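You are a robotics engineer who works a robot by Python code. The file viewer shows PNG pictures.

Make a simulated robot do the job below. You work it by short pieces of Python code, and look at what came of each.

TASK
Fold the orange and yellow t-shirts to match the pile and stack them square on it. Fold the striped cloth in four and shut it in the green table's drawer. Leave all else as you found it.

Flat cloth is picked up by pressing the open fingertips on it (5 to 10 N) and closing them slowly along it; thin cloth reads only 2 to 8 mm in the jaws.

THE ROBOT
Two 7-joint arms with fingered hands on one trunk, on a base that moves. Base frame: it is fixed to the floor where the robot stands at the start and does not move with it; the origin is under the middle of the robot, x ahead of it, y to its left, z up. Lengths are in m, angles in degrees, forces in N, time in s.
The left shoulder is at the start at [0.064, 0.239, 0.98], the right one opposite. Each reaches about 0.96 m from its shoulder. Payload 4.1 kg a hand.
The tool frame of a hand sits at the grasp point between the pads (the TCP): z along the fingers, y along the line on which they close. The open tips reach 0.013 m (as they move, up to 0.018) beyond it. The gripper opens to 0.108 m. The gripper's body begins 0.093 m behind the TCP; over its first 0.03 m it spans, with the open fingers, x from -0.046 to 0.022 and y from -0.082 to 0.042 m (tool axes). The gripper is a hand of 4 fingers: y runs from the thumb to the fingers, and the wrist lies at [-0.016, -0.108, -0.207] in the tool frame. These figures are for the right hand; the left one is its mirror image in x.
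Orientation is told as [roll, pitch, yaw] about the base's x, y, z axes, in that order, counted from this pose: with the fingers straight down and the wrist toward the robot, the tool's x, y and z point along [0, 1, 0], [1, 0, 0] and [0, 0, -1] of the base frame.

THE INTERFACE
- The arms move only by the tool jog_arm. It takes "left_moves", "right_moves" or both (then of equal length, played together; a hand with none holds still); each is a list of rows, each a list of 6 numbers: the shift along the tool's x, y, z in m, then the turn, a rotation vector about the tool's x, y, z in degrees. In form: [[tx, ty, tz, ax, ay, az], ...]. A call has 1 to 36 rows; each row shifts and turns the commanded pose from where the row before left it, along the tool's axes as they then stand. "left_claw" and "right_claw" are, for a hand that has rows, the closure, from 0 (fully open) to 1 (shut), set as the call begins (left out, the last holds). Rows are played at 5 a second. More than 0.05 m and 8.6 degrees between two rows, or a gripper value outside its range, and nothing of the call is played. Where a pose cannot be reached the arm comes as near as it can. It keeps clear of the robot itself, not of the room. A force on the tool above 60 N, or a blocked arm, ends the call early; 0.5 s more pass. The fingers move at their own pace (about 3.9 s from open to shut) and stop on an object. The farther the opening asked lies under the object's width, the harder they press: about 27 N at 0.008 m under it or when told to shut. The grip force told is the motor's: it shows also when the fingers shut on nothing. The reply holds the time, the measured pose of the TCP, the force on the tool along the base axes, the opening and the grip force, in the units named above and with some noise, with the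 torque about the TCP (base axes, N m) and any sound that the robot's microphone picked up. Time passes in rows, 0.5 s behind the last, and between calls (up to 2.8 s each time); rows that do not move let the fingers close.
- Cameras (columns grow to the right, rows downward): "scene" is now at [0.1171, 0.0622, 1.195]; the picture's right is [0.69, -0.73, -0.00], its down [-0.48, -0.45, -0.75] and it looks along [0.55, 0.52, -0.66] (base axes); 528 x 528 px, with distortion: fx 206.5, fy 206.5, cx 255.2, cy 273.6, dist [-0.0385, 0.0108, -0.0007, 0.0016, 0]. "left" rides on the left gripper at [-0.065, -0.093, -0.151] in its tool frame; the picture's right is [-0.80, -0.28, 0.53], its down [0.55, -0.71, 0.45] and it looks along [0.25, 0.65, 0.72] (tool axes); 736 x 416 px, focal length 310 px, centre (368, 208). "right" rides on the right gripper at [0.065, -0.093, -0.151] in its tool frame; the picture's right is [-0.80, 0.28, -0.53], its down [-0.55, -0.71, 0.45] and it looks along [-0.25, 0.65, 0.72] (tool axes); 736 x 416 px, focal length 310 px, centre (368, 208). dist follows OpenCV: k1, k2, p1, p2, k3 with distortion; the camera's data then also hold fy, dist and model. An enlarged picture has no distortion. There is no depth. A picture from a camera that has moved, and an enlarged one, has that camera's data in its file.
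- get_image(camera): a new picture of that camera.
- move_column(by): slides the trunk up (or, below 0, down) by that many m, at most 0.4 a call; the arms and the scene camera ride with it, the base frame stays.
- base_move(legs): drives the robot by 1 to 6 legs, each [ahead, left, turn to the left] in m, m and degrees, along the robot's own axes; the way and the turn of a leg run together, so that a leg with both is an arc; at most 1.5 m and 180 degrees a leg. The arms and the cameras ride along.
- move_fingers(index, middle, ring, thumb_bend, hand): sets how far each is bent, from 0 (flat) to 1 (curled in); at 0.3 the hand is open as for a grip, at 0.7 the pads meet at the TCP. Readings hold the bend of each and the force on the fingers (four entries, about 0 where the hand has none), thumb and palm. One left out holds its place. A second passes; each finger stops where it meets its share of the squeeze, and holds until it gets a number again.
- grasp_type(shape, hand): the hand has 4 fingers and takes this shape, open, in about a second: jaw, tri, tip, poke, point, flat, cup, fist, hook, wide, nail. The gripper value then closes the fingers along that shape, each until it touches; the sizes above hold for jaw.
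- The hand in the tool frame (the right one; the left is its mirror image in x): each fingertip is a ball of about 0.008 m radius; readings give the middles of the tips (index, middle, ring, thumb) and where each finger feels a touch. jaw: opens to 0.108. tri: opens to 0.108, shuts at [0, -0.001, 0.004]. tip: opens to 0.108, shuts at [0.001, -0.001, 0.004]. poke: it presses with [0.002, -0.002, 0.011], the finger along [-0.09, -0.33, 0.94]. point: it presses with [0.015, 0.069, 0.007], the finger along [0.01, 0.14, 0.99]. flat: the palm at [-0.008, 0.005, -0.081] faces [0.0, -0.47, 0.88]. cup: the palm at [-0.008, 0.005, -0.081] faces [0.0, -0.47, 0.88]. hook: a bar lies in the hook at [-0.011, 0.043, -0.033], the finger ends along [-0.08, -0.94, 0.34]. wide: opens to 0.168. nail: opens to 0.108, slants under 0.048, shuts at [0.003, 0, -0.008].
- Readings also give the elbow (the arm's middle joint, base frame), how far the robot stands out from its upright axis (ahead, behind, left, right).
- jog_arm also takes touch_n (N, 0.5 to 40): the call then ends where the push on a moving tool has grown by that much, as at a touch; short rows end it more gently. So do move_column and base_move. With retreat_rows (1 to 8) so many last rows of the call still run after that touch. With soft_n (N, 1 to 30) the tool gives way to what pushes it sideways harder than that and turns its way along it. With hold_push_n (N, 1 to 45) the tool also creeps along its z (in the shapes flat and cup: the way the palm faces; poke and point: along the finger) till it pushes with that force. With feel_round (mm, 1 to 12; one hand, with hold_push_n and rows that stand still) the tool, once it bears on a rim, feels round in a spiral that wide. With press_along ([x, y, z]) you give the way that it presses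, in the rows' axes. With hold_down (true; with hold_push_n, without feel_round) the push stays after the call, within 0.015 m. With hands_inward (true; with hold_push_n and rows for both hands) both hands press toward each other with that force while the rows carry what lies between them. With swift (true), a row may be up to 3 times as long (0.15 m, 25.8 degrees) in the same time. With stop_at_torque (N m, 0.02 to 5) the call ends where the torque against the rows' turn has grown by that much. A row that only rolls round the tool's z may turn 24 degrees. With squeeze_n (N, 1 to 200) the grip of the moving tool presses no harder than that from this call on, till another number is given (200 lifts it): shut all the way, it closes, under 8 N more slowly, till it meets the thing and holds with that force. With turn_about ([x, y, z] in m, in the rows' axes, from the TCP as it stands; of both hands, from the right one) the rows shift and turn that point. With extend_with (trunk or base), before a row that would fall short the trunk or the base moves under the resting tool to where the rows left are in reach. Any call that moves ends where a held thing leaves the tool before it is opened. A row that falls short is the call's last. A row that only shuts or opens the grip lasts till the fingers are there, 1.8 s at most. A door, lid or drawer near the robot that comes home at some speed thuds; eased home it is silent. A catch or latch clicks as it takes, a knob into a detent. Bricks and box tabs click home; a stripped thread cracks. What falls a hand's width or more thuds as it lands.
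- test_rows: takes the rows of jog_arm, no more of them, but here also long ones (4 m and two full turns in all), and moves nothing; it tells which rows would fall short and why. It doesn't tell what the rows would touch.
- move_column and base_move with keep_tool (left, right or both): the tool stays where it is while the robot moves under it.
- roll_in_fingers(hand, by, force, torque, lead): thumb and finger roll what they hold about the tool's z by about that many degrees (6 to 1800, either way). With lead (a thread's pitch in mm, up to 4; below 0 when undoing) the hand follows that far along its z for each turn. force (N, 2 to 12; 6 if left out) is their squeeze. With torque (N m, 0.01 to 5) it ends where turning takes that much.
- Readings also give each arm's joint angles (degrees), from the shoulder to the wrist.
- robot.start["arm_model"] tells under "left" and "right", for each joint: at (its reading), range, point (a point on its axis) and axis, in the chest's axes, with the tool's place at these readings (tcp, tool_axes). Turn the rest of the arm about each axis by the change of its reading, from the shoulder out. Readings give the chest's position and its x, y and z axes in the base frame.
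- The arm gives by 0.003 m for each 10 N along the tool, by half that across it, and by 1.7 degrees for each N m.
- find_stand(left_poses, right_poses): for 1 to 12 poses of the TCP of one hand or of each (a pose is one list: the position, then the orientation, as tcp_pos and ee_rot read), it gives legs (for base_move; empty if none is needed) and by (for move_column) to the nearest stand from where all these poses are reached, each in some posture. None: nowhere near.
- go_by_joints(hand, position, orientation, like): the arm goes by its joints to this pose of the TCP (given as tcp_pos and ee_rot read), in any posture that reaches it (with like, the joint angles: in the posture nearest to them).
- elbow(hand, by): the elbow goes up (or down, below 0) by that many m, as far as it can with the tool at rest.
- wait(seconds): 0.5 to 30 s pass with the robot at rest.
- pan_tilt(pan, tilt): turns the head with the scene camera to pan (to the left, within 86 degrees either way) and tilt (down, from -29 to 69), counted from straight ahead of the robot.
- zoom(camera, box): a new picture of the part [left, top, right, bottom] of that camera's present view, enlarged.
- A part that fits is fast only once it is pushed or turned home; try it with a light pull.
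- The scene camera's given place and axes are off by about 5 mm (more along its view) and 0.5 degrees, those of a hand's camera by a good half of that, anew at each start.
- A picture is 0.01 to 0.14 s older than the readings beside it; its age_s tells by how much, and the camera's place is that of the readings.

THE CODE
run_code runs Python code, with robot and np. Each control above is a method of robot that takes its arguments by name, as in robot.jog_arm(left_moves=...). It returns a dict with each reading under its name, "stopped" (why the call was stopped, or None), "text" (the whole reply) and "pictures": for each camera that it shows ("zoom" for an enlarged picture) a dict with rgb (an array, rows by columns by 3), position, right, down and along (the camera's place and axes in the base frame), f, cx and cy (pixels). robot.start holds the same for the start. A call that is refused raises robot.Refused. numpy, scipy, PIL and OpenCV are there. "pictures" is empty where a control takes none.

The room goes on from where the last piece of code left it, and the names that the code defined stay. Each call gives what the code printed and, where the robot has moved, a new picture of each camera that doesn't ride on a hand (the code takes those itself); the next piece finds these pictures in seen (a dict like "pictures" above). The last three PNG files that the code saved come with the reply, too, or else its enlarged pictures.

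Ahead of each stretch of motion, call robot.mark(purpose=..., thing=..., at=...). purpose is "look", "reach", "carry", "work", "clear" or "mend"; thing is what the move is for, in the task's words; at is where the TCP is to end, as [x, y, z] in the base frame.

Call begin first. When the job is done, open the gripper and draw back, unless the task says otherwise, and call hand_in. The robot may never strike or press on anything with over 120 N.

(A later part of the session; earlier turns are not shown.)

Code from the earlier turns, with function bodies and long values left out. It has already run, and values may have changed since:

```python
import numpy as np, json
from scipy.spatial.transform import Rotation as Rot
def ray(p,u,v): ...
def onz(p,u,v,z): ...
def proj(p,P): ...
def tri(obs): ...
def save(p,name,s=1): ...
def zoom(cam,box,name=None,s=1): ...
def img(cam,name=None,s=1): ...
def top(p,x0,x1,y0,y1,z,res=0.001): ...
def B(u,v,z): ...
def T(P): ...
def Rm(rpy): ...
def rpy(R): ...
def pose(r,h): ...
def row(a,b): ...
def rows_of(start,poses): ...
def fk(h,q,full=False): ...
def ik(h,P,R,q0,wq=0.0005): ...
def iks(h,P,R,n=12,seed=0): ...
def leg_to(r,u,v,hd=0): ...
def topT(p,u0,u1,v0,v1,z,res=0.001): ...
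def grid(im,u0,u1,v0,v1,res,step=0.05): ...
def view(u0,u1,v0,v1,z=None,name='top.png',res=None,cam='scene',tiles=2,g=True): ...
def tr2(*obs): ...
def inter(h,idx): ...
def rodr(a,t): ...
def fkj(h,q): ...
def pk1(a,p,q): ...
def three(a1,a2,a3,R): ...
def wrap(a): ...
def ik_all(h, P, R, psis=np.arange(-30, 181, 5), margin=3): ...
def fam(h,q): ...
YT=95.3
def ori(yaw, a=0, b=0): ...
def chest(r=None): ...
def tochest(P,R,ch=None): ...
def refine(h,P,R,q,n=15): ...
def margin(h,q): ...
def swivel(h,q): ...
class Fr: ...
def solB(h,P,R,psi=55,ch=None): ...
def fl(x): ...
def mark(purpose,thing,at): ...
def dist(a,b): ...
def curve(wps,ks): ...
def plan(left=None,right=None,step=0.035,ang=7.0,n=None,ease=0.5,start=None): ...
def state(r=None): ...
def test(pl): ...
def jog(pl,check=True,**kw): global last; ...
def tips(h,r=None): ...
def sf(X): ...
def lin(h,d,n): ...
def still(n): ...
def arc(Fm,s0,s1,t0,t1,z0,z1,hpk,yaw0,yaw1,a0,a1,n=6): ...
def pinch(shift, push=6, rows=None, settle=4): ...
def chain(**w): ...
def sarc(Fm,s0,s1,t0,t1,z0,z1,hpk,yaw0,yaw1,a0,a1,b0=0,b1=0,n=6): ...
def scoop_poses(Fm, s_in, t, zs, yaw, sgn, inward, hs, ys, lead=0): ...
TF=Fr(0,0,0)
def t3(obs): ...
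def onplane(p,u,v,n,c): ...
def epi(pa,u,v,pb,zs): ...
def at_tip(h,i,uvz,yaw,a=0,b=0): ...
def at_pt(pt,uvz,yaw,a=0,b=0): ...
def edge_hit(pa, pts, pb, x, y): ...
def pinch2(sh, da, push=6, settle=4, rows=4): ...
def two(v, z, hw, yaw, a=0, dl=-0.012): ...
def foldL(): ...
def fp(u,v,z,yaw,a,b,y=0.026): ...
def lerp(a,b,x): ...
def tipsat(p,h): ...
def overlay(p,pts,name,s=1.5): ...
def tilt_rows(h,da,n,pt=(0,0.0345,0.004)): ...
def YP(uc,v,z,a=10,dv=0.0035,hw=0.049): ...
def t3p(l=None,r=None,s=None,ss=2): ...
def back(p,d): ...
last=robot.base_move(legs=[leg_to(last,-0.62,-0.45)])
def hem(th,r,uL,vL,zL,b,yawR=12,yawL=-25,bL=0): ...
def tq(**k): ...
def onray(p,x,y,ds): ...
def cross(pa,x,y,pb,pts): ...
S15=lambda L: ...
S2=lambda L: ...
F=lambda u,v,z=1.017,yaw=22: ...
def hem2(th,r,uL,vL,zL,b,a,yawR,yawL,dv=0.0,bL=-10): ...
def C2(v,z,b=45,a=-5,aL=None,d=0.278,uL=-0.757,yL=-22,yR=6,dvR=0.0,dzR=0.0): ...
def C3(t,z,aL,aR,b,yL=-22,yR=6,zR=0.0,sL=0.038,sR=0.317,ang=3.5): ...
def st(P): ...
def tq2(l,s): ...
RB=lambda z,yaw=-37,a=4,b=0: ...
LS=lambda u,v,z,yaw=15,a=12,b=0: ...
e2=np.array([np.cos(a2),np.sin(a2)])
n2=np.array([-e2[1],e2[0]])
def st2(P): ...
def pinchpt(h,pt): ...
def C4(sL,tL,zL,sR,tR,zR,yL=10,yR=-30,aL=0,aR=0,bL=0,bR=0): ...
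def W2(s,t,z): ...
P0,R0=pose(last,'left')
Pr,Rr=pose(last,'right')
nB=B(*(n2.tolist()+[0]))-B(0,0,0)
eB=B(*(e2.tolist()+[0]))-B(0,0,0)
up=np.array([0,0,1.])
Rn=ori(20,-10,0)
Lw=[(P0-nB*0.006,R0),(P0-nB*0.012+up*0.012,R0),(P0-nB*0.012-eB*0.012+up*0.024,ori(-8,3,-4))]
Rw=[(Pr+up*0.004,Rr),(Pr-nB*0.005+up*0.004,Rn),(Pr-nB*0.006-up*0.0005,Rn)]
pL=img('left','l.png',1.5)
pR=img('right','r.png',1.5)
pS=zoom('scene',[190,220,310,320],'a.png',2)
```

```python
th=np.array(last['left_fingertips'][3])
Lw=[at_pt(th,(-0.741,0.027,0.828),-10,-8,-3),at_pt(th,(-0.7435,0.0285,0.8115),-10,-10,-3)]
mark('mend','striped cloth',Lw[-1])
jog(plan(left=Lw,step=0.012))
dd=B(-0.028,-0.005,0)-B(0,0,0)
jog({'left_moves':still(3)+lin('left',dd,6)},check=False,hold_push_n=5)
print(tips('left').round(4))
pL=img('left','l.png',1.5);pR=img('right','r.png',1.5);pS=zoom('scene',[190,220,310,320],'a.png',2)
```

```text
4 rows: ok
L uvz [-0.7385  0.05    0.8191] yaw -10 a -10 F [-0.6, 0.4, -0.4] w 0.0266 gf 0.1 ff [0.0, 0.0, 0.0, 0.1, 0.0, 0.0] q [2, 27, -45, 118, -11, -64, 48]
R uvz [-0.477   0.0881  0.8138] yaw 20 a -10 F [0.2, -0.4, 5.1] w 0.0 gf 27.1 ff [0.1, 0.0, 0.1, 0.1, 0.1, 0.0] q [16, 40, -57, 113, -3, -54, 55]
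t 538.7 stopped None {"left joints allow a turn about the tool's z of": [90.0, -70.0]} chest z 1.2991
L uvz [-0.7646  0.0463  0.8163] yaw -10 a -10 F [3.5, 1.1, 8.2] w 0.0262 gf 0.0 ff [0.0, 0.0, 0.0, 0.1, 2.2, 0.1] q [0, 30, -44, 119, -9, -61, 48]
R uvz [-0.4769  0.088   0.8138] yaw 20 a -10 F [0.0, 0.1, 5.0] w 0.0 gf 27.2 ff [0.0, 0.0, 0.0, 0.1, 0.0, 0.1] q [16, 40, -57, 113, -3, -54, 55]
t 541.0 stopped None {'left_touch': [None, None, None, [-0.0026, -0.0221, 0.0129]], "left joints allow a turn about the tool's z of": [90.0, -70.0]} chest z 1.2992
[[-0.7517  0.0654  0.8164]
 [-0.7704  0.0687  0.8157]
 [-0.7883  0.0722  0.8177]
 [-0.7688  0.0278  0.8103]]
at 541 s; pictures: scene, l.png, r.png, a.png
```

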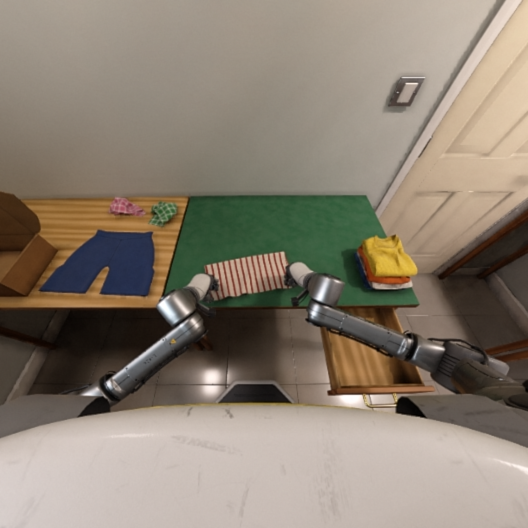

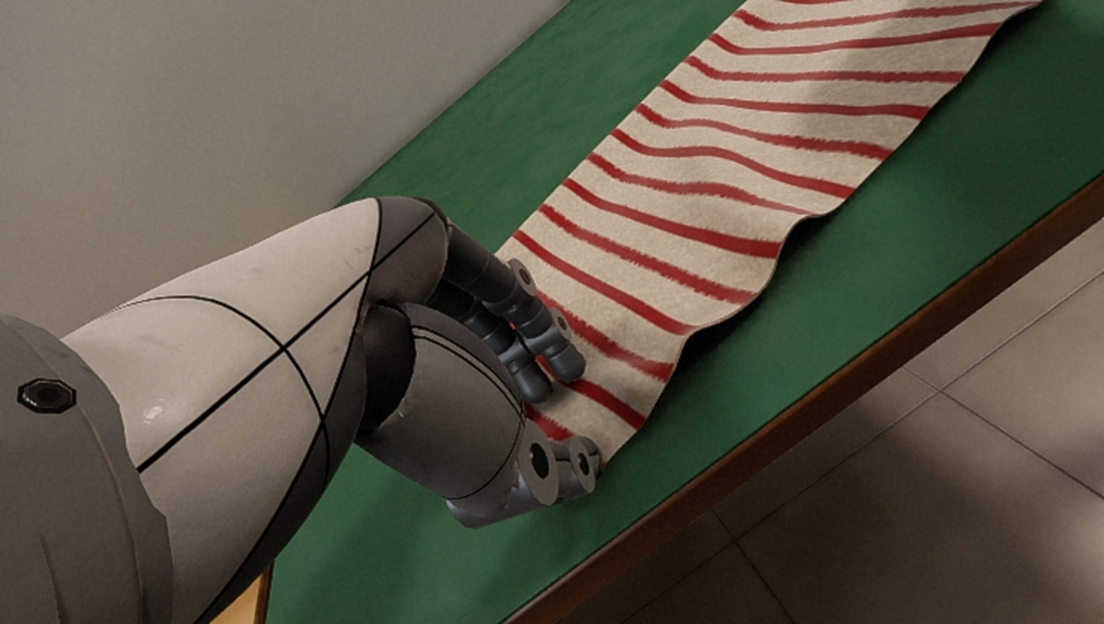

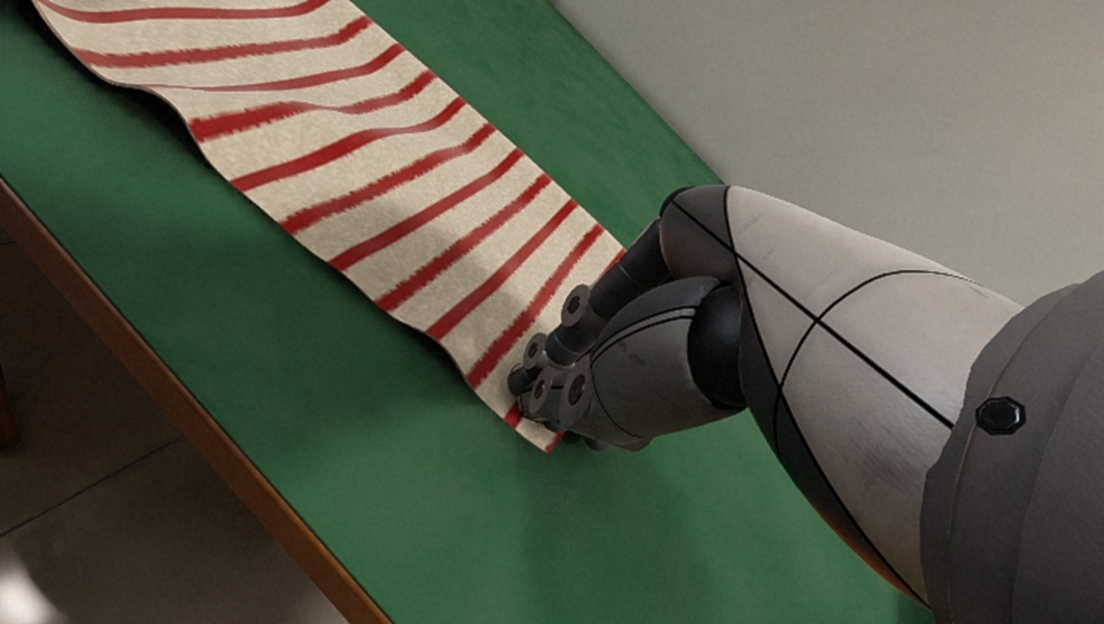

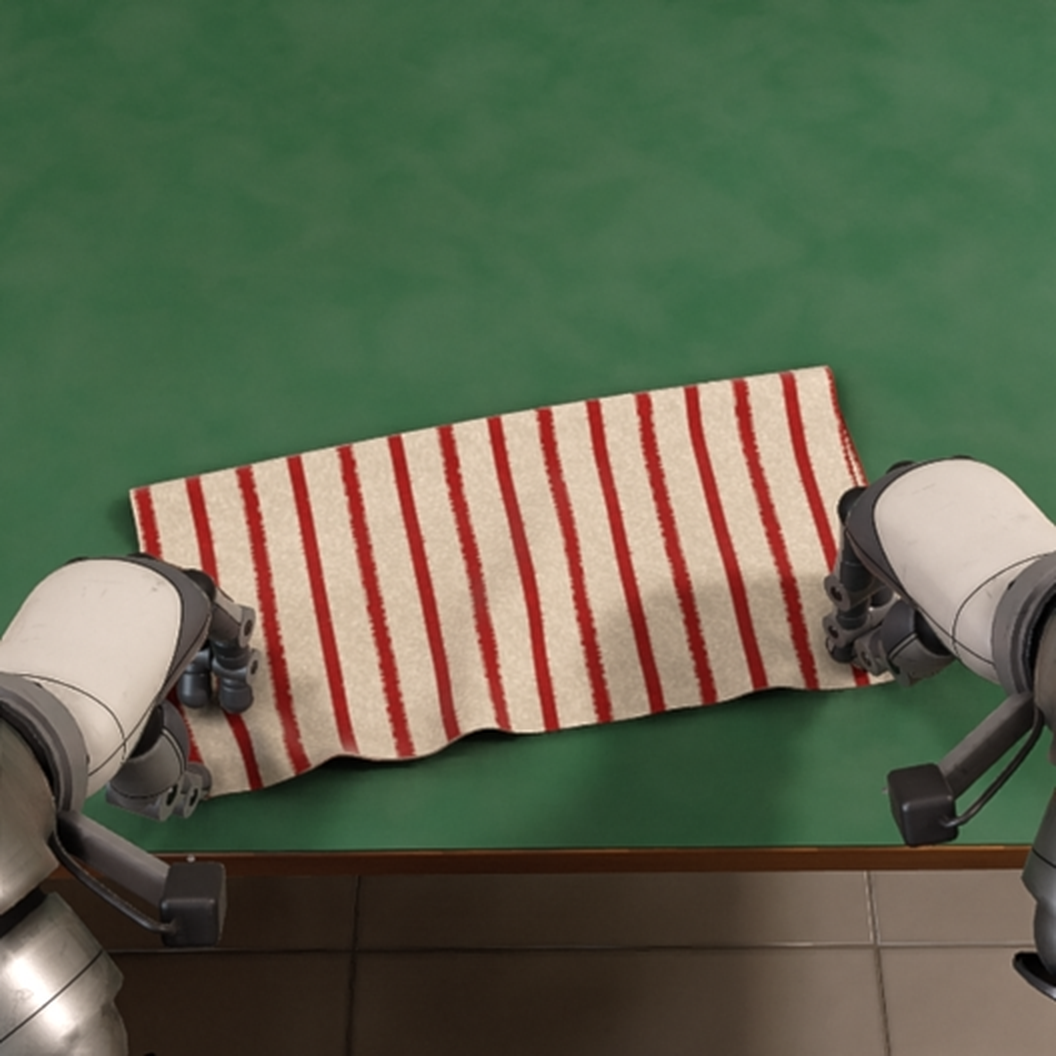

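```python
jog({'left_moves':lin('left',B(-0.007,-0.001,0)-B(0,0,0),2)},check=False,hold_push_n=5)
P0,R0=pose(last,'left');Pr,Rr=pose(last,'right')
Lw=[(P0+up*0.025,R0),TF.pose(-0.76,0.12,0.89,-30,-3,-3),TF.pose(-0.72,0.225,0.93,-55,0,-5)]
Rw=[(Pr+up*0.025,Rr),TF.pose(-0.45,0.10,0.885,8,-5,3),TF.pose(-0.42,0.12,0.93,-10,0,5)]
mark('clear','striped cloth',Rw[-1])
pl=plan(left=Lw,right=Rw,step=0.028)
jog({k:v[:2] for k,v in pl.items()},check=False) if False else None
jog(pl,left_claw=0.68,right_claw=0.68)
pL=img('left','l.png',1.5);pR=img('right','r.png',1.5);view(-0.88,-0.40,-0.05,0.33,z=0.802)
```

```text
L uvz [-0.7715  0.0457  0.8174] yaw -10 a -10 F [3.2, 1.0, 9.3] w 0.0259 gf 0.0 ff [0.0, 0.1, 0.0, 0.0, 1.8, 0.0] q [0, 31, -43, 120, -9, -61, 48]
R uvz [-0.4769  0.088   0.8138] yaw 20 a -10 F [0.1, 0.0, 4.8] w 0.0 gf 26.9 ff [0.1, 0.0, 0.0, 0.0, 0.1, 0.1] q [16, 40, -57, 113, -3, -54, 55]
t 541.9 stopped None {'left_touch': [None, None, None, [-0.0035, -0.0259, 0.0143]], "left joints allow a turn about the tool's z of": [80.0, -70.0]} chest z 1.2991
10 rows: ok
L uvz [-0.7216  0.2239  0.9272] yaw -55 a -0 F [1.1, -2.2, -0.2] w 0.0334 gf 0.1 ff [0.0, 0.0, 0.0, 0.1, 0.0, 0.0] q [45, 40, -47, 97, 65, -60, 0]
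R uvz [-0.4195  0.1199  0.928 ] yaw -10 a 0 F [-1.0, 2.3, -0.7] w 0.0322 gf 0.0 ff [0.0, 0.0, 0.0, 0.1, 0.0, 0.0] q [24, 40, -44, 124, 13, -89, 71]
t 544.7 stopped None {"left joints allow a turn about the tool's z of": [100.0, -110.0], "right joints allow a turn about the tool's z of": [30.0, -260.0]} chest z 1.2998
at 545 s; pictures: scene, l.png, r.png, top.png
```

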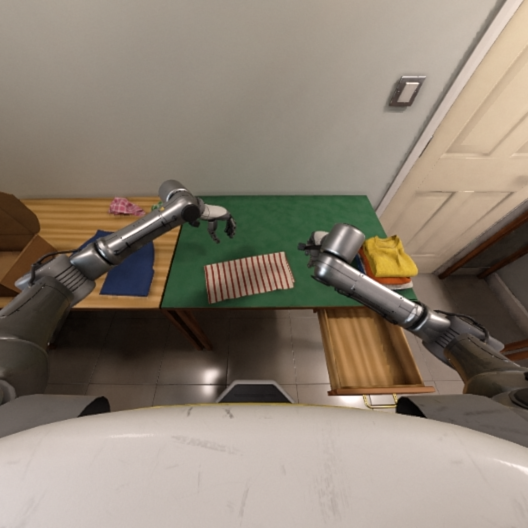

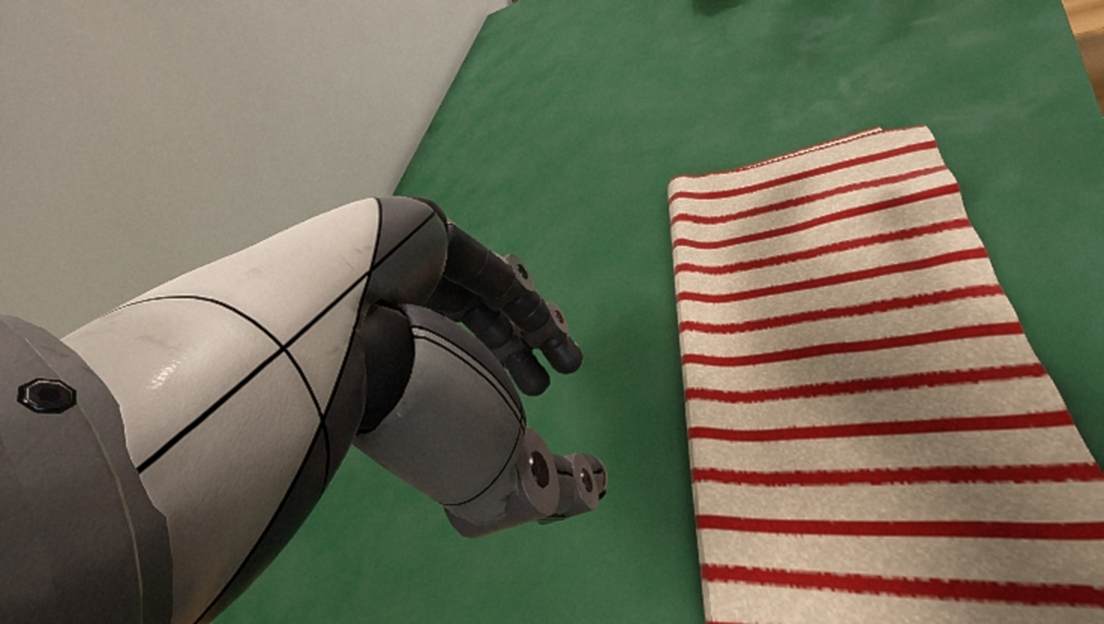

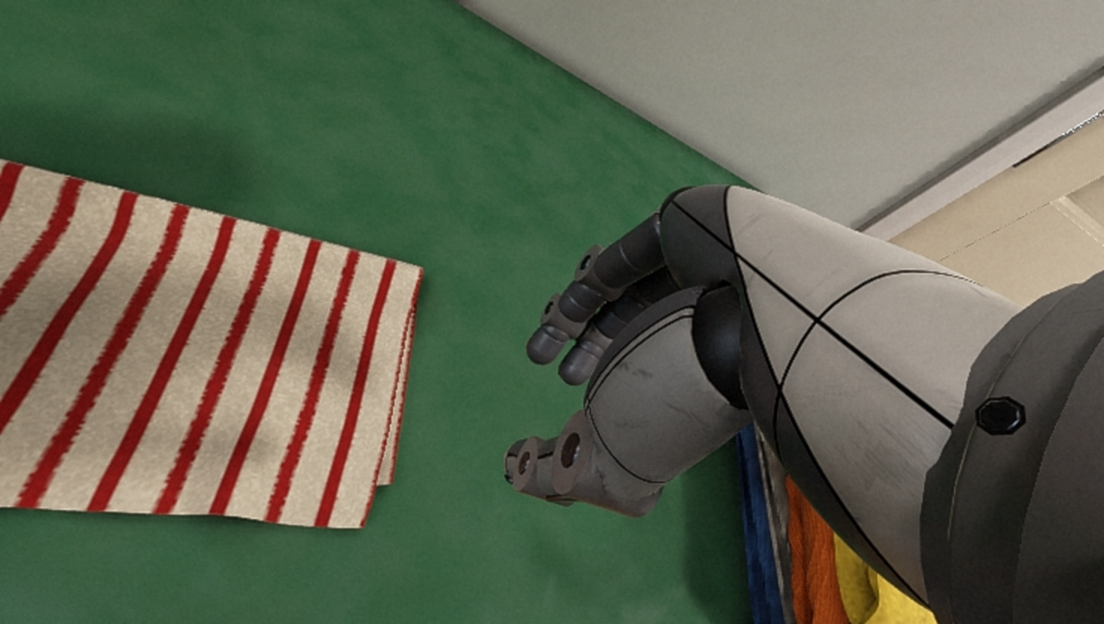

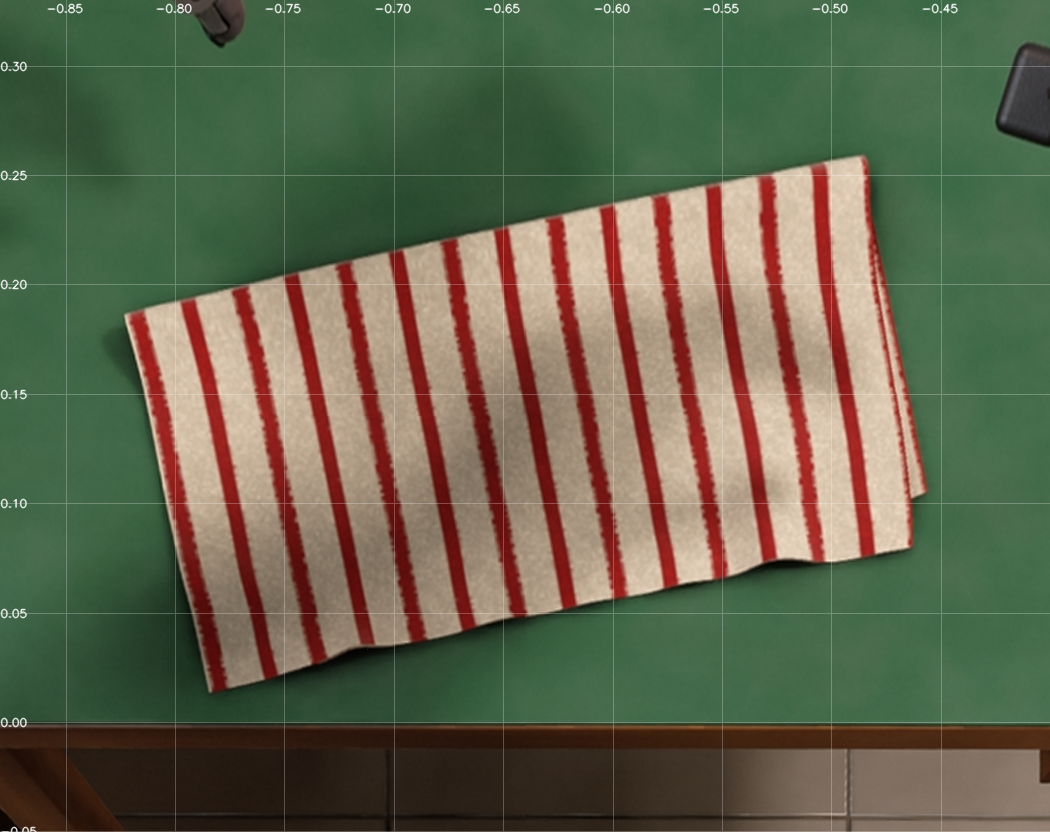

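```python
import inspect
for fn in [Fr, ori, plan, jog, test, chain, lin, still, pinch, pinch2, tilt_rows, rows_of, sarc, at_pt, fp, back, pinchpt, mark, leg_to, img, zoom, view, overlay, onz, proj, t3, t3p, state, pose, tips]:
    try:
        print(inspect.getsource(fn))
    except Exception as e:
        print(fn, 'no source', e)
state()
```

```text
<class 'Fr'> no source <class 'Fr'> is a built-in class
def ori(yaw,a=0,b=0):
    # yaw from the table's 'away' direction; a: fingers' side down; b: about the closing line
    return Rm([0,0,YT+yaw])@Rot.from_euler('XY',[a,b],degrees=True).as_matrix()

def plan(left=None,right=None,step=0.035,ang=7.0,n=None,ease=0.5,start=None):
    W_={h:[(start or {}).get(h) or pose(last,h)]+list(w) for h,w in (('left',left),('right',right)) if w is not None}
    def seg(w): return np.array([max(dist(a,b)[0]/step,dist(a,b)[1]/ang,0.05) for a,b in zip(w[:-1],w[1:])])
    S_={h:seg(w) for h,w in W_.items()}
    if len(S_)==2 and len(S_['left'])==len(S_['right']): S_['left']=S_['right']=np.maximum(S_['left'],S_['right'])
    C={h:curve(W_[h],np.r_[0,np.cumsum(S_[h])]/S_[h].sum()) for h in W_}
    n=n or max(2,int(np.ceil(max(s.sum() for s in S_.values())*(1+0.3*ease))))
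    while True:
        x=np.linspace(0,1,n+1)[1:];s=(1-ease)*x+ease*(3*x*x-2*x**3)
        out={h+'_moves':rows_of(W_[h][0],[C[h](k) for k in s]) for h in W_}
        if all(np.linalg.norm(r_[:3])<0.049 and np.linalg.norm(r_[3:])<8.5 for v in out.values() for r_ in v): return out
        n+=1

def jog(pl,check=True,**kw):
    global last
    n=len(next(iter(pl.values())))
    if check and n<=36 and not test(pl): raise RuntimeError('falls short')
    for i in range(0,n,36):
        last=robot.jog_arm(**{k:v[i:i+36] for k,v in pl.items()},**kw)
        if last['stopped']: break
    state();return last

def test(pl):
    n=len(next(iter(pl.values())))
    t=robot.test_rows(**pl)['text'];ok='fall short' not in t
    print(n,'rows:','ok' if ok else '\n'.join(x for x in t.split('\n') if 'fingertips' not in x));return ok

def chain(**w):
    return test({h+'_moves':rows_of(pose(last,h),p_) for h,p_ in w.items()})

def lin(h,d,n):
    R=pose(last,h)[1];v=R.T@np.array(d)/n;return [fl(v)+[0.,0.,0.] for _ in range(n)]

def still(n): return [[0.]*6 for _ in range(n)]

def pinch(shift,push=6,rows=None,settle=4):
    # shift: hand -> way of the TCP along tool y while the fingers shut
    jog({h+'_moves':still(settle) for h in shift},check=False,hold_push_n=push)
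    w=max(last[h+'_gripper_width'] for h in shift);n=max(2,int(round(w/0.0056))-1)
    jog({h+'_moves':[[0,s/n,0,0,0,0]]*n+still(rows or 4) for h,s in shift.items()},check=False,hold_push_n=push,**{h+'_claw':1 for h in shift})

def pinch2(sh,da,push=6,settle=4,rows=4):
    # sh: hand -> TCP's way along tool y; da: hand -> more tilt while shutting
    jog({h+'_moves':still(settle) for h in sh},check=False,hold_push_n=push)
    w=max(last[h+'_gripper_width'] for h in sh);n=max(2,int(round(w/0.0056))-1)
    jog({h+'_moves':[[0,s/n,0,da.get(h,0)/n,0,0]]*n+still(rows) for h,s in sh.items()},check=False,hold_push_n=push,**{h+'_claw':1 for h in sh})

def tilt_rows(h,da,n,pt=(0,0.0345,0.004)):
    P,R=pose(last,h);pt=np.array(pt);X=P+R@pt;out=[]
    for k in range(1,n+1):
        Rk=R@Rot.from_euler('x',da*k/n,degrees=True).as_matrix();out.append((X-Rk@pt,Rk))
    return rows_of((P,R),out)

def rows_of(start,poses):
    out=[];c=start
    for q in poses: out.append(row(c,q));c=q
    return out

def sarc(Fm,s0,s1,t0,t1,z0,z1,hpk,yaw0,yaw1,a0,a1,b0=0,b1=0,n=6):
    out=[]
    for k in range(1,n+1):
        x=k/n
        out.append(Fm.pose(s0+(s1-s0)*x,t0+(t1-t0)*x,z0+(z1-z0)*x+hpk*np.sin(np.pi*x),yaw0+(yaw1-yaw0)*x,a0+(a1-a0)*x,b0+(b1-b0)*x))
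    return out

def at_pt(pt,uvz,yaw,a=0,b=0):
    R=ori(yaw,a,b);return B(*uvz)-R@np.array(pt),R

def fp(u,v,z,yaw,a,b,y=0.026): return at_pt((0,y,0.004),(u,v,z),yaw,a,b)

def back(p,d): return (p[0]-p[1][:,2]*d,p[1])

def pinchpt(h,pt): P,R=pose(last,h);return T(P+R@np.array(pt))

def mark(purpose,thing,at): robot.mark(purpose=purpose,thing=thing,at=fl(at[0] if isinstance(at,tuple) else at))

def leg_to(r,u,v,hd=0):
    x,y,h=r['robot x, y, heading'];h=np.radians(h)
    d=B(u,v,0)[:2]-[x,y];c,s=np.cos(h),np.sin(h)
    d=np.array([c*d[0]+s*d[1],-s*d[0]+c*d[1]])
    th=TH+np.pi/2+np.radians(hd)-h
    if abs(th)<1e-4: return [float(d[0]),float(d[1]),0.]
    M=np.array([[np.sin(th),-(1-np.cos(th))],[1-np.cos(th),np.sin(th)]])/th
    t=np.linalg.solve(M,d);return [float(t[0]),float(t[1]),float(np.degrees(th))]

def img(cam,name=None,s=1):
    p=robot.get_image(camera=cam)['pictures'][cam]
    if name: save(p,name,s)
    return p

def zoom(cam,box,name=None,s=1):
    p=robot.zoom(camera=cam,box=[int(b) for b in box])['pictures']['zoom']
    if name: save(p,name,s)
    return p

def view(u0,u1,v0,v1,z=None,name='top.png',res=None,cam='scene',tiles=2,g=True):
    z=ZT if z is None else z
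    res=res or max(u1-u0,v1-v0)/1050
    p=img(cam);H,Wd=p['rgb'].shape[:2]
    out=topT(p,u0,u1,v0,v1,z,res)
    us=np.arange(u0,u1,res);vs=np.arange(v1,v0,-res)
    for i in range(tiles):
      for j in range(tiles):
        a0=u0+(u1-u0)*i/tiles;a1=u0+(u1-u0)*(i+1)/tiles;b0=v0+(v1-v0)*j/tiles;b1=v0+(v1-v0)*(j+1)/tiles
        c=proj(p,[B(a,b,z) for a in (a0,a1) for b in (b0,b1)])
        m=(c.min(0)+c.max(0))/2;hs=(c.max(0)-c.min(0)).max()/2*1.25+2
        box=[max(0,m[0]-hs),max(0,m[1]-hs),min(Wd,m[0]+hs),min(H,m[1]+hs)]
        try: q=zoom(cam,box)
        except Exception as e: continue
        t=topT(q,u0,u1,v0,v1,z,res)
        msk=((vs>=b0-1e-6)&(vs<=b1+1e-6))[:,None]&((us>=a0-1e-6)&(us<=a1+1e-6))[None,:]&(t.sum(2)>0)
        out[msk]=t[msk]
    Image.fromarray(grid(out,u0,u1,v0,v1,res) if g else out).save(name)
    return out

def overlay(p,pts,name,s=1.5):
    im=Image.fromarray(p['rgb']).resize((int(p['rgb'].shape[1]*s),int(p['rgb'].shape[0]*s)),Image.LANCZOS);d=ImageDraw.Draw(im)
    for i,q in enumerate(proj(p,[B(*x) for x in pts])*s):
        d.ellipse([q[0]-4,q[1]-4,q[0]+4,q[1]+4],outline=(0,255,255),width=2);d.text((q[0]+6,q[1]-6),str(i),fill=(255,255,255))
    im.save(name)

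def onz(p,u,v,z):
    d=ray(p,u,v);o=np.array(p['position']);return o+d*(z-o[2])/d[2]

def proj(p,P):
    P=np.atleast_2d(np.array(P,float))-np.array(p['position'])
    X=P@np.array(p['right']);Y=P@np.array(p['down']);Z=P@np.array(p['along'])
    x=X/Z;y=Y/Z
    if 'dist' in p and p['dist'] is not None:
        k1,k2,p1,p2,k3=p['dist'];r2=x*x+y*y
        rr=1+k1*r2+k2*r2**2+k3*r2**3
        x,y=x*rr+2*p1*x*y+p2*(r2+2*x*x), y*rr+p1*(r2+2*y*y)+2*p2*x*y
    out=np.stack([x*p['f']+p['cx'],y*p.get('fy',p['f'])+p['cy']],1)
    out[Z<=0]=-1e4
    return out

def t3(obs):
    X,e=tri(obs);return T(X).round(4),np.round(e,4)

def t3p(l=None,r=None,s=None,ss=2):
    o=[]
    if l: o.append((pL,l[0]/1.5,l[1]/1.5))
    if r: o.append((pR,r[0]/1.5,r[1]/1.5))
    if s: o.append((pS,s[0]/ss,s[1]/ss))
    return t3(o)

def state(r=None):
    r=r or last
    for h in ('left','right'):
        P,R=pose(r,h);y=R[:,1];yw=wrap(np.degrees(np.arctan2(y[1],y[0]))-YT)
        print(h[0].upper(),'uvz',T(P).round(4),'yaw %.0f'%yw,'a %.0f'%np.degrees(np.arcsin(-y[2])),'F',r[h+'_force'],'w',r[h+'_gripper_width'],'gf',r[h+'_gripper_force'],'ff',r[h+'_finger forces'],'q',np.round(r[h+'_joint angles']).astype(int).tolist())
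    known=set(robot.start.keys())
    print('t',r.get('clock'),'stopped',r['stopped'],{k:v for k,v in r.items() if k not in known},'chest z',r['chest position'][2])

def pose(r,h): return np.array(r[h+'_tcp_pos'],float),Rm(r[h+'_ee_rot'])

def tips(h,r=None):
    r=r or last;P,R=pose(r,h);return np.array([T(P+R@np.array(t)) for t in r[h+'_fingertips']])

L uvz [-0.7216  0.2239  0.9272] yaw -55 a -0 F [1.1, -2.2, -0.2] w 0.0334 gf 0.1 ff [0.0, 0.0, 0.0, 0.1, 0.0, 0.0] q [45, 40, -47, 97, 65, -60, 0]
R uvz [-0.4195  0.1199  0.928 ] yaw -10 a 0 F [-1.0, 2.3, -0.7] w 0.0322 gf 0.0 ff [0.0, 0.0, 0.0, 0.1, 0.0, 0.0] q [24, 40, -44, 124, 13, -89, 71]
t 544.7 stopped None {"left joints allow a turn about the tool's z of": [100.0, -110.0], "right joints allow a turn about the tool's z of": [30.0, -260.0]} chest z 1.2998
at 545 s; pictures: none, as the robot has not moved
```

```python
view(-0.96,-0.30,-0.1,0.4)
pS=img('scene','s.png',2)
pR=img('right','r.png',1.5)
print({k:last[k] for k in last if k not in ('text','pictures')})
```

```text
{'stopped': None, 'clock': 544.7, 'left_tcp_pos': [0.0796, 0.8939, 0.9272], 'left_ee_rot': [-4.9, -0.2, 40.4], 'left_force': [1.1, -2.2, -0.2], 'left_ft_torque': [0.38, 0.18, 0.21], 'left_gripper_width': 0.0334, 'left_gripper_force': 0.1, 'left_shape': 'jaw', 'left_bend': [0.57, 0.57, 0.57, 0.58], 'left_finger forces': [0.0, 0.0, 0.0, 0.1, 0.0, 0.0], 'left_fingertips': [[-0.0087, 0.0249, 0.0039], [0.0098, 0.0246, 0.0036], [0.0276, 0.0246, 0.0008], [0.0016, -0.0264, 0.0038]], 'left_joint angles': [44.8, 39.8, -47.1, 97.2, 64.8, -60.3, -0.4], 'left_elbow': [-0.212, 0.558, 1.112], 'right_tcp_pos': [0.39, 0.8182, 0.928], 'right_ee_rot': [4.7, 0.2, 85.2], 'right_force': [-1.0, 2.3, -0.7], 'right_ft_torque': [-0.33, 0.09, 0.09], 'right_gripper_width':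 0.0322, 'right_gripper_force': 0.0, 'right_shape': 'jaw', 'right_bend': [0.58, 0.57, 0.57, 0.58], 'right_finger forces': [0.0, 0.0, 0.0, 0.1, 0.0, 0.0], 'right_fingertips': [[0.0086, 0.024, 0.004], [-0.0098, 0.0257, 0.0059], [-0.0274, 0.0255, 0.0006], [-0.0012, -0.0247, 0.0039]], 'right_joint angles': [24.0, 39.9, -44.3, 124.3, 13.3, -89.2, 70.6], 'right_elbow': [0.6791, 0.518, 1.033], "left joints allow a turn about the tool's z of": [100.0, -110.0], "right joints allow a turn about the tool's z of": [30.0, -260.0], 'trunk travel left (down, up)': [-0.806, 0.134], 'robot x, y, heading': [0.2465, 0.2346, 94.4], 'stands out': [0.74, 0.29, 0.51, 0.54], 'chest position': [0.2438, 0.2414, 1.2998], 'chest axes': [[-0.0787, 0.9969, -0.0036], [-0.9969, -0.0787, 0.0], [-0.0003, 0.0036, 1.0]], 'head pan, tilt': [0.1, 56.1]}
at 545 s; pictures: top.png, s.png, r.png
```

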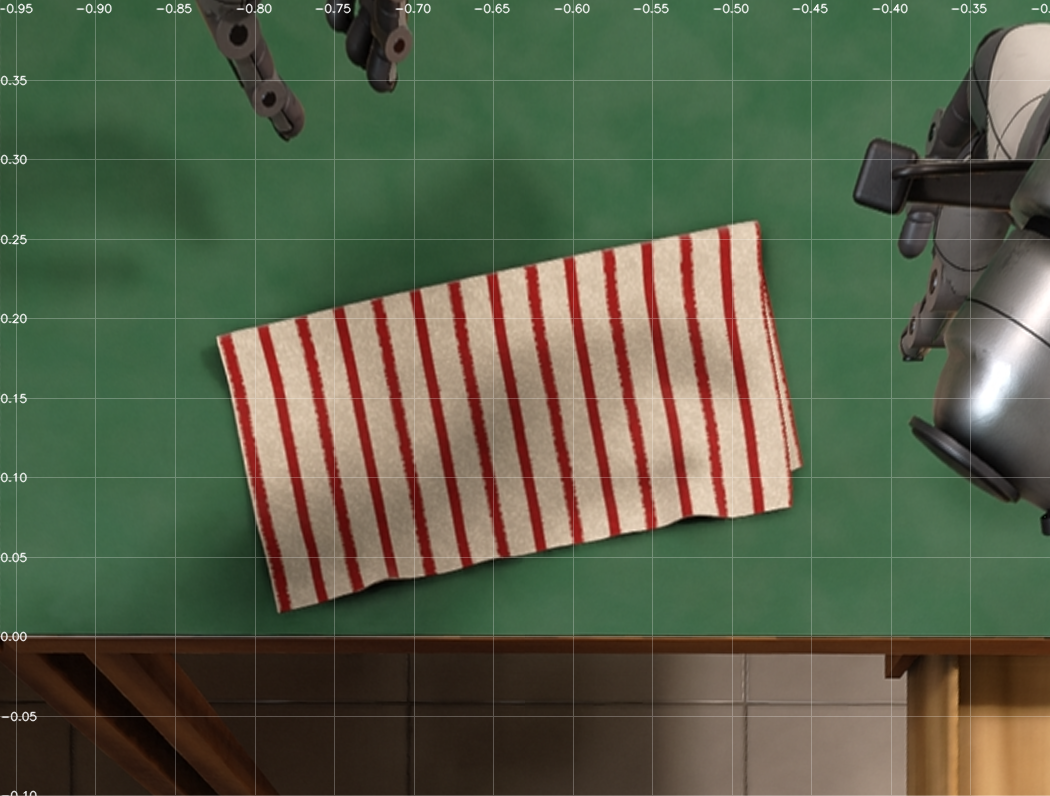

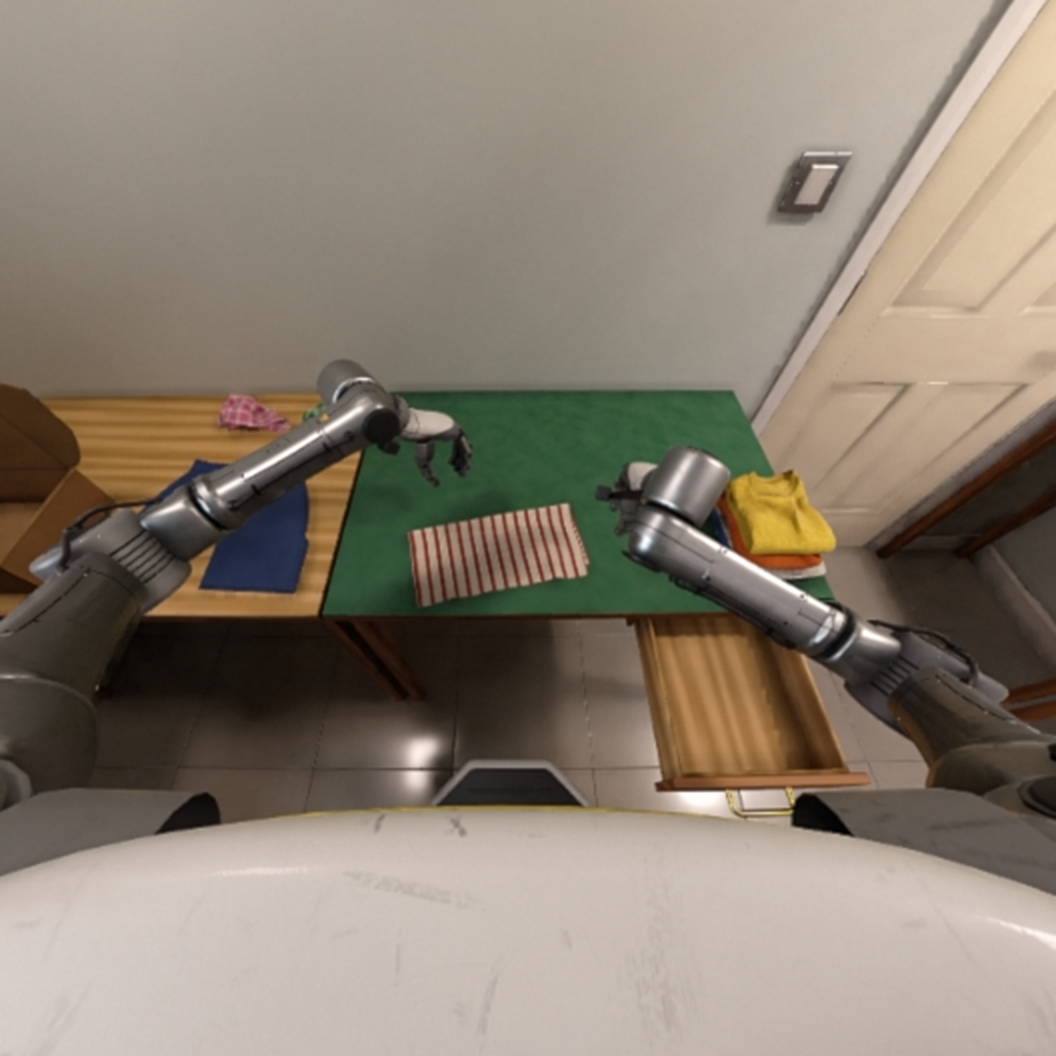

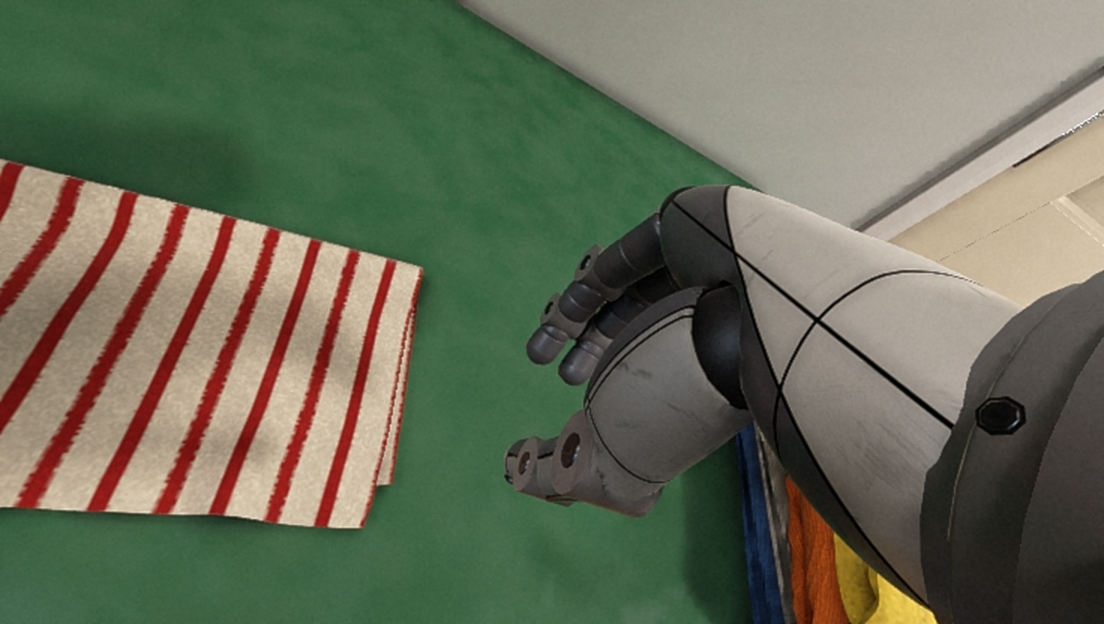

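```python
Fc=Fr(-0.8035+0.002,0.0975,12)
def cuv(s,t,z):
    c,sn=np.cos(np.radians(12)),np.sin(np.radians(12))
    return (-0.8015+c*s-sn*t,0.0975+sn*s+c*t,z)
def hp(h,s,z,a,pt=(0,0,0.008),toe=11,b=7,tt=0.049,t0=0.003):
    sg=1 if h=='left' else -1
    return at_pt(pt,cuv(s,t0+sg*tt,z),-78-sg*toe,a,-sg*b)
def asif(p,u,v,hd,dz=0):
    # the pose p as seen from the stand (u,v,hd), put into the present stand
    x,y,h=last['robot x, y, heading']
    Rc=Rot.from_euler('z',h,degrees=True).as_matrix();Rs=Rot.from_euler('z',YT+hd,degrees=True).as_matrix()
    M=Rc@Rs.T
    return (np.array([x,y,-dz])+M@(p[0]-B(u,v,0)),M@p[1])
def foldpath(h):
    return [hp(h,0.33,0.87,3),hp(h,0.33,0.803,3),hp(h,0.312,0.803,9),hp(h,0.17,0.92,-5),hp(h,0.03,0.815,-25),hp(h,-0.03,0.86,-20)]
for st in [(-0.78,-0.45,-25),(-0.85,-0.42,-30),(-0.9,-0.40,-40),(-0.95,-0.36,-50)]:
    print(st)
    chain(left=[asif(p,*st) for p in foldpath('left')],right=[asif(p,*st) for p in foldpath('right')])
def p6(p):
    e=Rot.from_matrix(p[1]@np.linalg.inv(Rm([0,0,0]))).as_euler('xyz',degrees=True);return fl(p[0])+fl(e)
print(p6(pose(last,'left')),last['left_ee_rot'])
print(robot.find_stand(left_poses=[p6(p) for p in foldpath('left')],right_poses=[p6(p) for p in foldpath('right')])['text'])
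```

```text
(-0.78, -0.45, -25)
6 rows: right hand would fall short: row 5, 6 (row 5: the arm would meet the robot's body; short by 0.038 m and 4.0 degrees; no clear posture reaches the last pose from here; it does with the base -0.071 m ahead and 0.071 to the left and the trunk moved by -0.15; it does with the tool turned by [-24.0, 17.0, 4.0] degrees about the base axes; with extend_with the robot looks for a place from which the rows are in reach)
(-0.85, -0.42, -30)
6 rows: right hand would fall short: row 5, 6 (row 5: the arm would meet the robot's body; short by 0.008 m and 1.0 degrees; no clear posture reaches the last pose from here; it does with the base -0.071 m ahead and 0.071 to the left and the trunk moved by -0.15; it does with the tool turned by [-13.0, 8.0, 2.0] degrees about the base axes; with extend_with the robot looks for a place from which the rows are in reach)
(-0.9, -0.4, -40)
6 rows: right hand would fall short: row 5, 6 (row 5: the arm would meet the robot's body; short by 0.01 m and 1.0 degrees; no clear posture reaches the last pose from here; it does with the base -0.071 m ahead and 0.071 to the left; it does with the tool turned by [-14.0, 5.0, 2.0] degrees about the base axes; with extend_with the robot looks for a place from which the rows are in reach)
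(-0.95, -0.36, -50)
6 rows: right hand would fall short: row 6 (row 6: the arm would meet the robot's body; short by 0.073 m and 4.0 degrees; the last pose is in reach with the trunk moved by -0.55 m; with extend_with the robot looks for a place from which the rows are in reach)
[0.0796, 0.8939, 0.9272, -4.899999999999998, -0.2000000000000003, 40.400000000000006] [-4.9, -0.2, 40.4]
legs: [[0.225, 0.075, 0.0], [0.0, 0.0, 15.0]]
by: -0.5
at 545 s; pictures: scene
```

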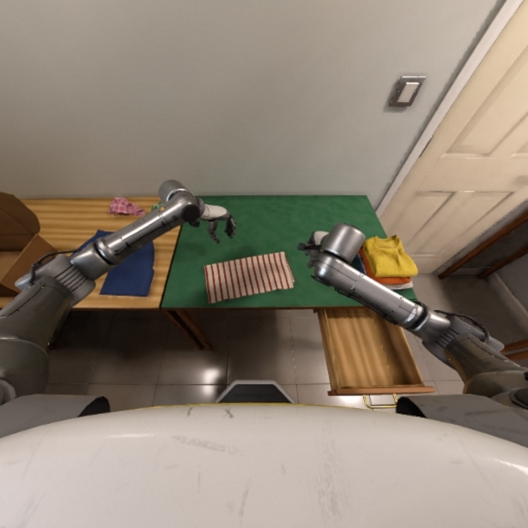

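```python
import io,contextlib
def ok_at(st,pl,pr,dz=0):
    t=robot.test_rows(left_moves=rows_of(pose(last,'left'),[asif(p,*st,dz) for p in pl]),right_moves=rows_of(pose(last,'right'),[asif(p,*st,dz) for p in pr]))['text']
    if 'fall short' not in t: return 'ok'
    return ' | '.join(x[:130] for x in t.split('\n') if 'fall short' in x)
for st in [(-0.80,-0.52,-25),(-0.85,-0.50,-25),(-0.85,-0.50,-35),(-0.9,-0.48,-30),(-0.9,-0.48,-40),(-0.95,-0.45,-35),(-0.95,-0.45,-45),(-1.0,-0.42,-45),(-1.0,-0.40,-55),(-1.05,-0.36,-55)]:
    print(st,ok_at(st,foldpath('left'),foldpath('right')))
```

```text
(-0.8, -0.52, -25) left hand would fall short: row 1, 2, 3 (row 1: the arm is stretched; short by 0.015 m and 1.0 degrees; another posture of the arm | right hand would fall short: row 5, 6 (row 5: the arm would meet the robot's body; short by 0.046 m and 5.0 degrees; no clear post
(-0.85, -0.5, -25) left hand would fall short: row 1, 2, 3, 4 (row 1: the arm is stretched; short by 0.029 m and 1.0 degrees; another posture of the  | right hand would fall short: row 6 (row 6: the arm would meet the robot's body; short by 0.05 m and 3.0 degrees; no clear posture 
(-0.85, -0.5, -35) left hand would fall short: row 2, 3 (row 2: the arm is stretched; short by 0.028 m and 0.0 degrees; another posture of the arm re | right hand would fall short: row 5, 6 (row 5: the arm would meet the robot's body; short by 0.055 m and 6.0 degrees; no clear post
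(-0.9, -0.48, -30) left hand would fall short: row 1, 2, 3 (row 1: the arm is stretched; short by 0.023 m and 1.0 degrees; another posture of the arm
(-0.9, -0.48, -40) left hand would fall short: row 2, 3 (row 2: the arm is stretched; short by 0.015 m and 0.0 degrees; another posture of the arm re | right hand would fall short: row 5, 6 (row 5: the arm would meet the robot's body; short by 0.035 m and 4.0 degrees; no clear post
(-0.95, -0.45, -35) left hand would fall short: row 1, 2, 3 (row 1: the arm is stretched; short by 0.015 m and 0.0 degrees; another posture of the arm
(-0.95, -0.45, -45) right hand would fall short: row 5, 6 (row 5: the arm would meet the robot's body; short by 0.011 m and 1.0 degrees; no clear post
(-1.0, -0.42, -45) left hand would fall short: row 2, 3 (row 2: the arm is stretched; short by 0.032 m and 0.0 degrees; another posture of the arm re
(-1.0, -0.4, -55) right hand would fall short: row 6 (row 6: the arm would meet the robot's body; short by 0.05 m and 3.0 degrees; the last pose is 
(-1.05, -0.36, -55) ok
at 545 s; pictures: scene
```

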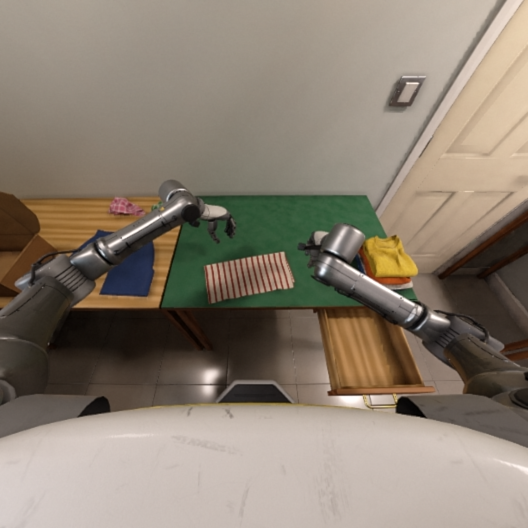

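```python
import re
def brief(s):
    if s=='ok': return s
    return ' | '.join((m.group(1)[0]+':'+m.group(2)+' '+m.group(3)[:28]+' '+m.group(4)) for m in re.finditer(r'(left|right) hand would fall short: row ([\d, ]+) \(row \d+: ([^;]+); short by ([\d.]+)',s)) or s
for hd in (-15,-25,-35):
  for u in (-0.82,-0.9,-0.98):
    for v in (-0.43,-0.37):
        st=(u,v,hd)
        print(st,brief(ok_at(st,foldpath('left'),foldpath('right'))))
```

```text
(-0.82, -0.43, -15) l:2, 3 the arm is stretched 0.065 | r:5, 6 the arm would meet the robot 0.078
(-0.82, -0.37, -15) r:5, 6 the arm would meet the robot 0.072
(-0.9, -0.43, -15) l:1, 2, 3, 4 the arm is stretched 0.068 | r:6 the arm would meet the robot 0.044
(-0.9, -0.37, -15) l:1, 2, 3 the arm is stretched 0.016 | r:6 the arm would meet the robot 0.03
(-0.98, -0.43, -15) l:1, 2, 3, 4 the arm is stretched 0.141
(-0.98, -0.37, -15) l:1, 2, 3, 4 the arm is stretched 0.098
(-0.82, -0.43, -25) r:5, 6 the arm would meet the robot 0.011
(-0.82, -0.37, -25) r:5, 6 joint 6, 7 at its end (1 is  0.117
(-0.9, -0.43, -25) l:1, 2, 3 the arm is stretched 0.011
(-0.9, -0.37, -25) r:6 the arm would meet the robot 0.066
(-0.98, -0.43, -25) l:1, 2, 3, 4 the arm is stretched 0.08
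(-0.98, -0.37, -25) l:1, 2, 3 the arm is stretched 0.038
(-0.82, -0.43, -35) r:5, 6 the arm would meet the robot 0.049
(-0.82, -0.37, -35) r:5, 6 the arm would meet the robot 0.054
(-0.9, -0.43, -35) r:6 the arm would meet the robot 0.037
(-0.9, -0.37, -35) r:6 the arm would meet the robot 0.069
(-0.98, -0.43, -35) l:1, 2, 3 the arm is stretched 0.024
(-0.98, -0.37, -35) l:2, 3 the arm is stretched 0.022 | r:6 the arm would meet the robot 0.006
at 545 s; pictures: scene
```

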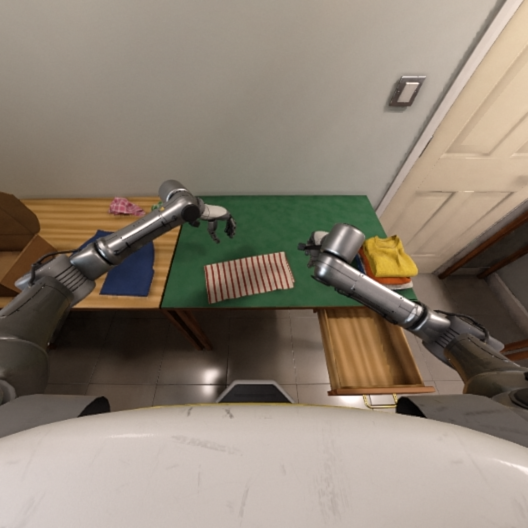

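```python
for dz in (0,-0.06):
  for st in [(-0.88,-0.42,-26),(-0.9,-0.42,-28),(-0.92,-0.42,-30),(-0.92,-0.44,-30),(-0.95,-0.42,-36),(-0.95,-0.44,-38),(-1.0,-0.40,-46),(-1.03,-0.38,-52),(-1.08,-0.33,-58),(-1.1,-0.3,-65)]:
        print(dz,st,brief(ok_at(st,foldpath('left'),foldpath('right'),dz)))
```

```text
0 (-0.88, -0.42, -26) l:2, 3 the arm is stretched 0.021 | r:6 joint 6, 7 at its end (1 is  0.013
0 (-0.9, -0.42, -28) l:2, 3 the arm is stretched 0.032
0 (-0.92, -0.42, -30) l:2, 3 the arm is stretched 0.049
0 (-0.92, -0.44, -30) l:1, 2, 3 the arm is stretched 0.008
0 (-0.95, -0.42, -36) l:2, 3 the arm is stretched 0.033
0 (-0.95, -0.44, -38) l:2, 3 the arm is stretched 0.05
0 (-1.0, -0.4, -46) ok
0 (-1.03, -0.38, -52) ok
0 (-1.08, -0.33, -58) ok
0 (-1.1, -0.3, -65) ok
-0.06 (-0.88, -0.42, -26) r:5, 6 joint 6, 7 at its end (1 is  0.029
-0.06 (-0.9, -0.42, -28) r:6 joint 6, 7 at its end (1 is  0.075
-0.06 (-0.92, -0.42, -30) r:6 joint 6, 7 at its end (1 is  0.013
-0.06 (-0.92, -0.44, -30) l:2, 3 the arm is stretched 0.03
-0.06 (-0.95, -0.42, -36) ok
-0.06 (-0.95, -0.44, -38) ok
-0.06 (-1.0, -0.4, -46) ok
-0.06 (-1.03, -0.38, -52) ok
-0.06 (-1.08, -0.33, -58) ok
-0.06 (-1.1, -0.3, -65) ok
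at 545 s; pictures: scene
```

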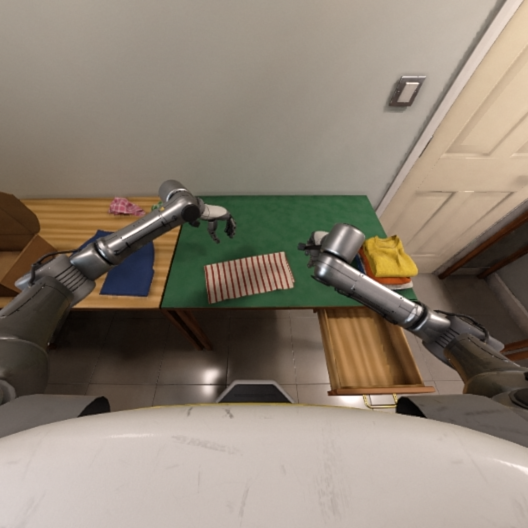

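```python
view(-1.9,-0.5,-0.9,0.4,z=0.0,tiles=1)
p=img('scene');overlay(p,[(-1.01+0.3*np.cos(k),-0.39+0.3*np.sin(k),0) for k in np.arange(0,6.28,0.4)],'s.png',2)
save(robot.start['pictures']['scene'],'st.png',1.5) if 'pictures' in robot.start else print(robot.start.keys())
for dz in (-0.04,):
  for st in [(-1.0,-0.39,-47),(-1.02,-0.39,-47),(-0.98,-0.39,-47),(-1.0,-0.41,-47),(-1.0,-0.37,-47),(-1.0,-0.39,-44),(-1.0,-0.39,-50)]:
        print(dz,st,brief(ok_at(st,foldpath('left'),foldpath('right'),dz)))
```

```text
-0.04 (-1.0, -0.39, -47) ok
-0.04 (-1.02, -0.39, -47) ok
-0.04 (-0.98, -0.39, -47) r:6 the arm would meet the robot 0.005
-0.04 (-1.0, -0.41, -47) ok
-0.04 (-1.0, -0.37, -47) ok
-0.04 (-1.0, -0.39, -44) ok
-0.04 (-1.0, -0.39, -50) ok
at 545 s; pictures: scene, top.png, s.png, st.png
```

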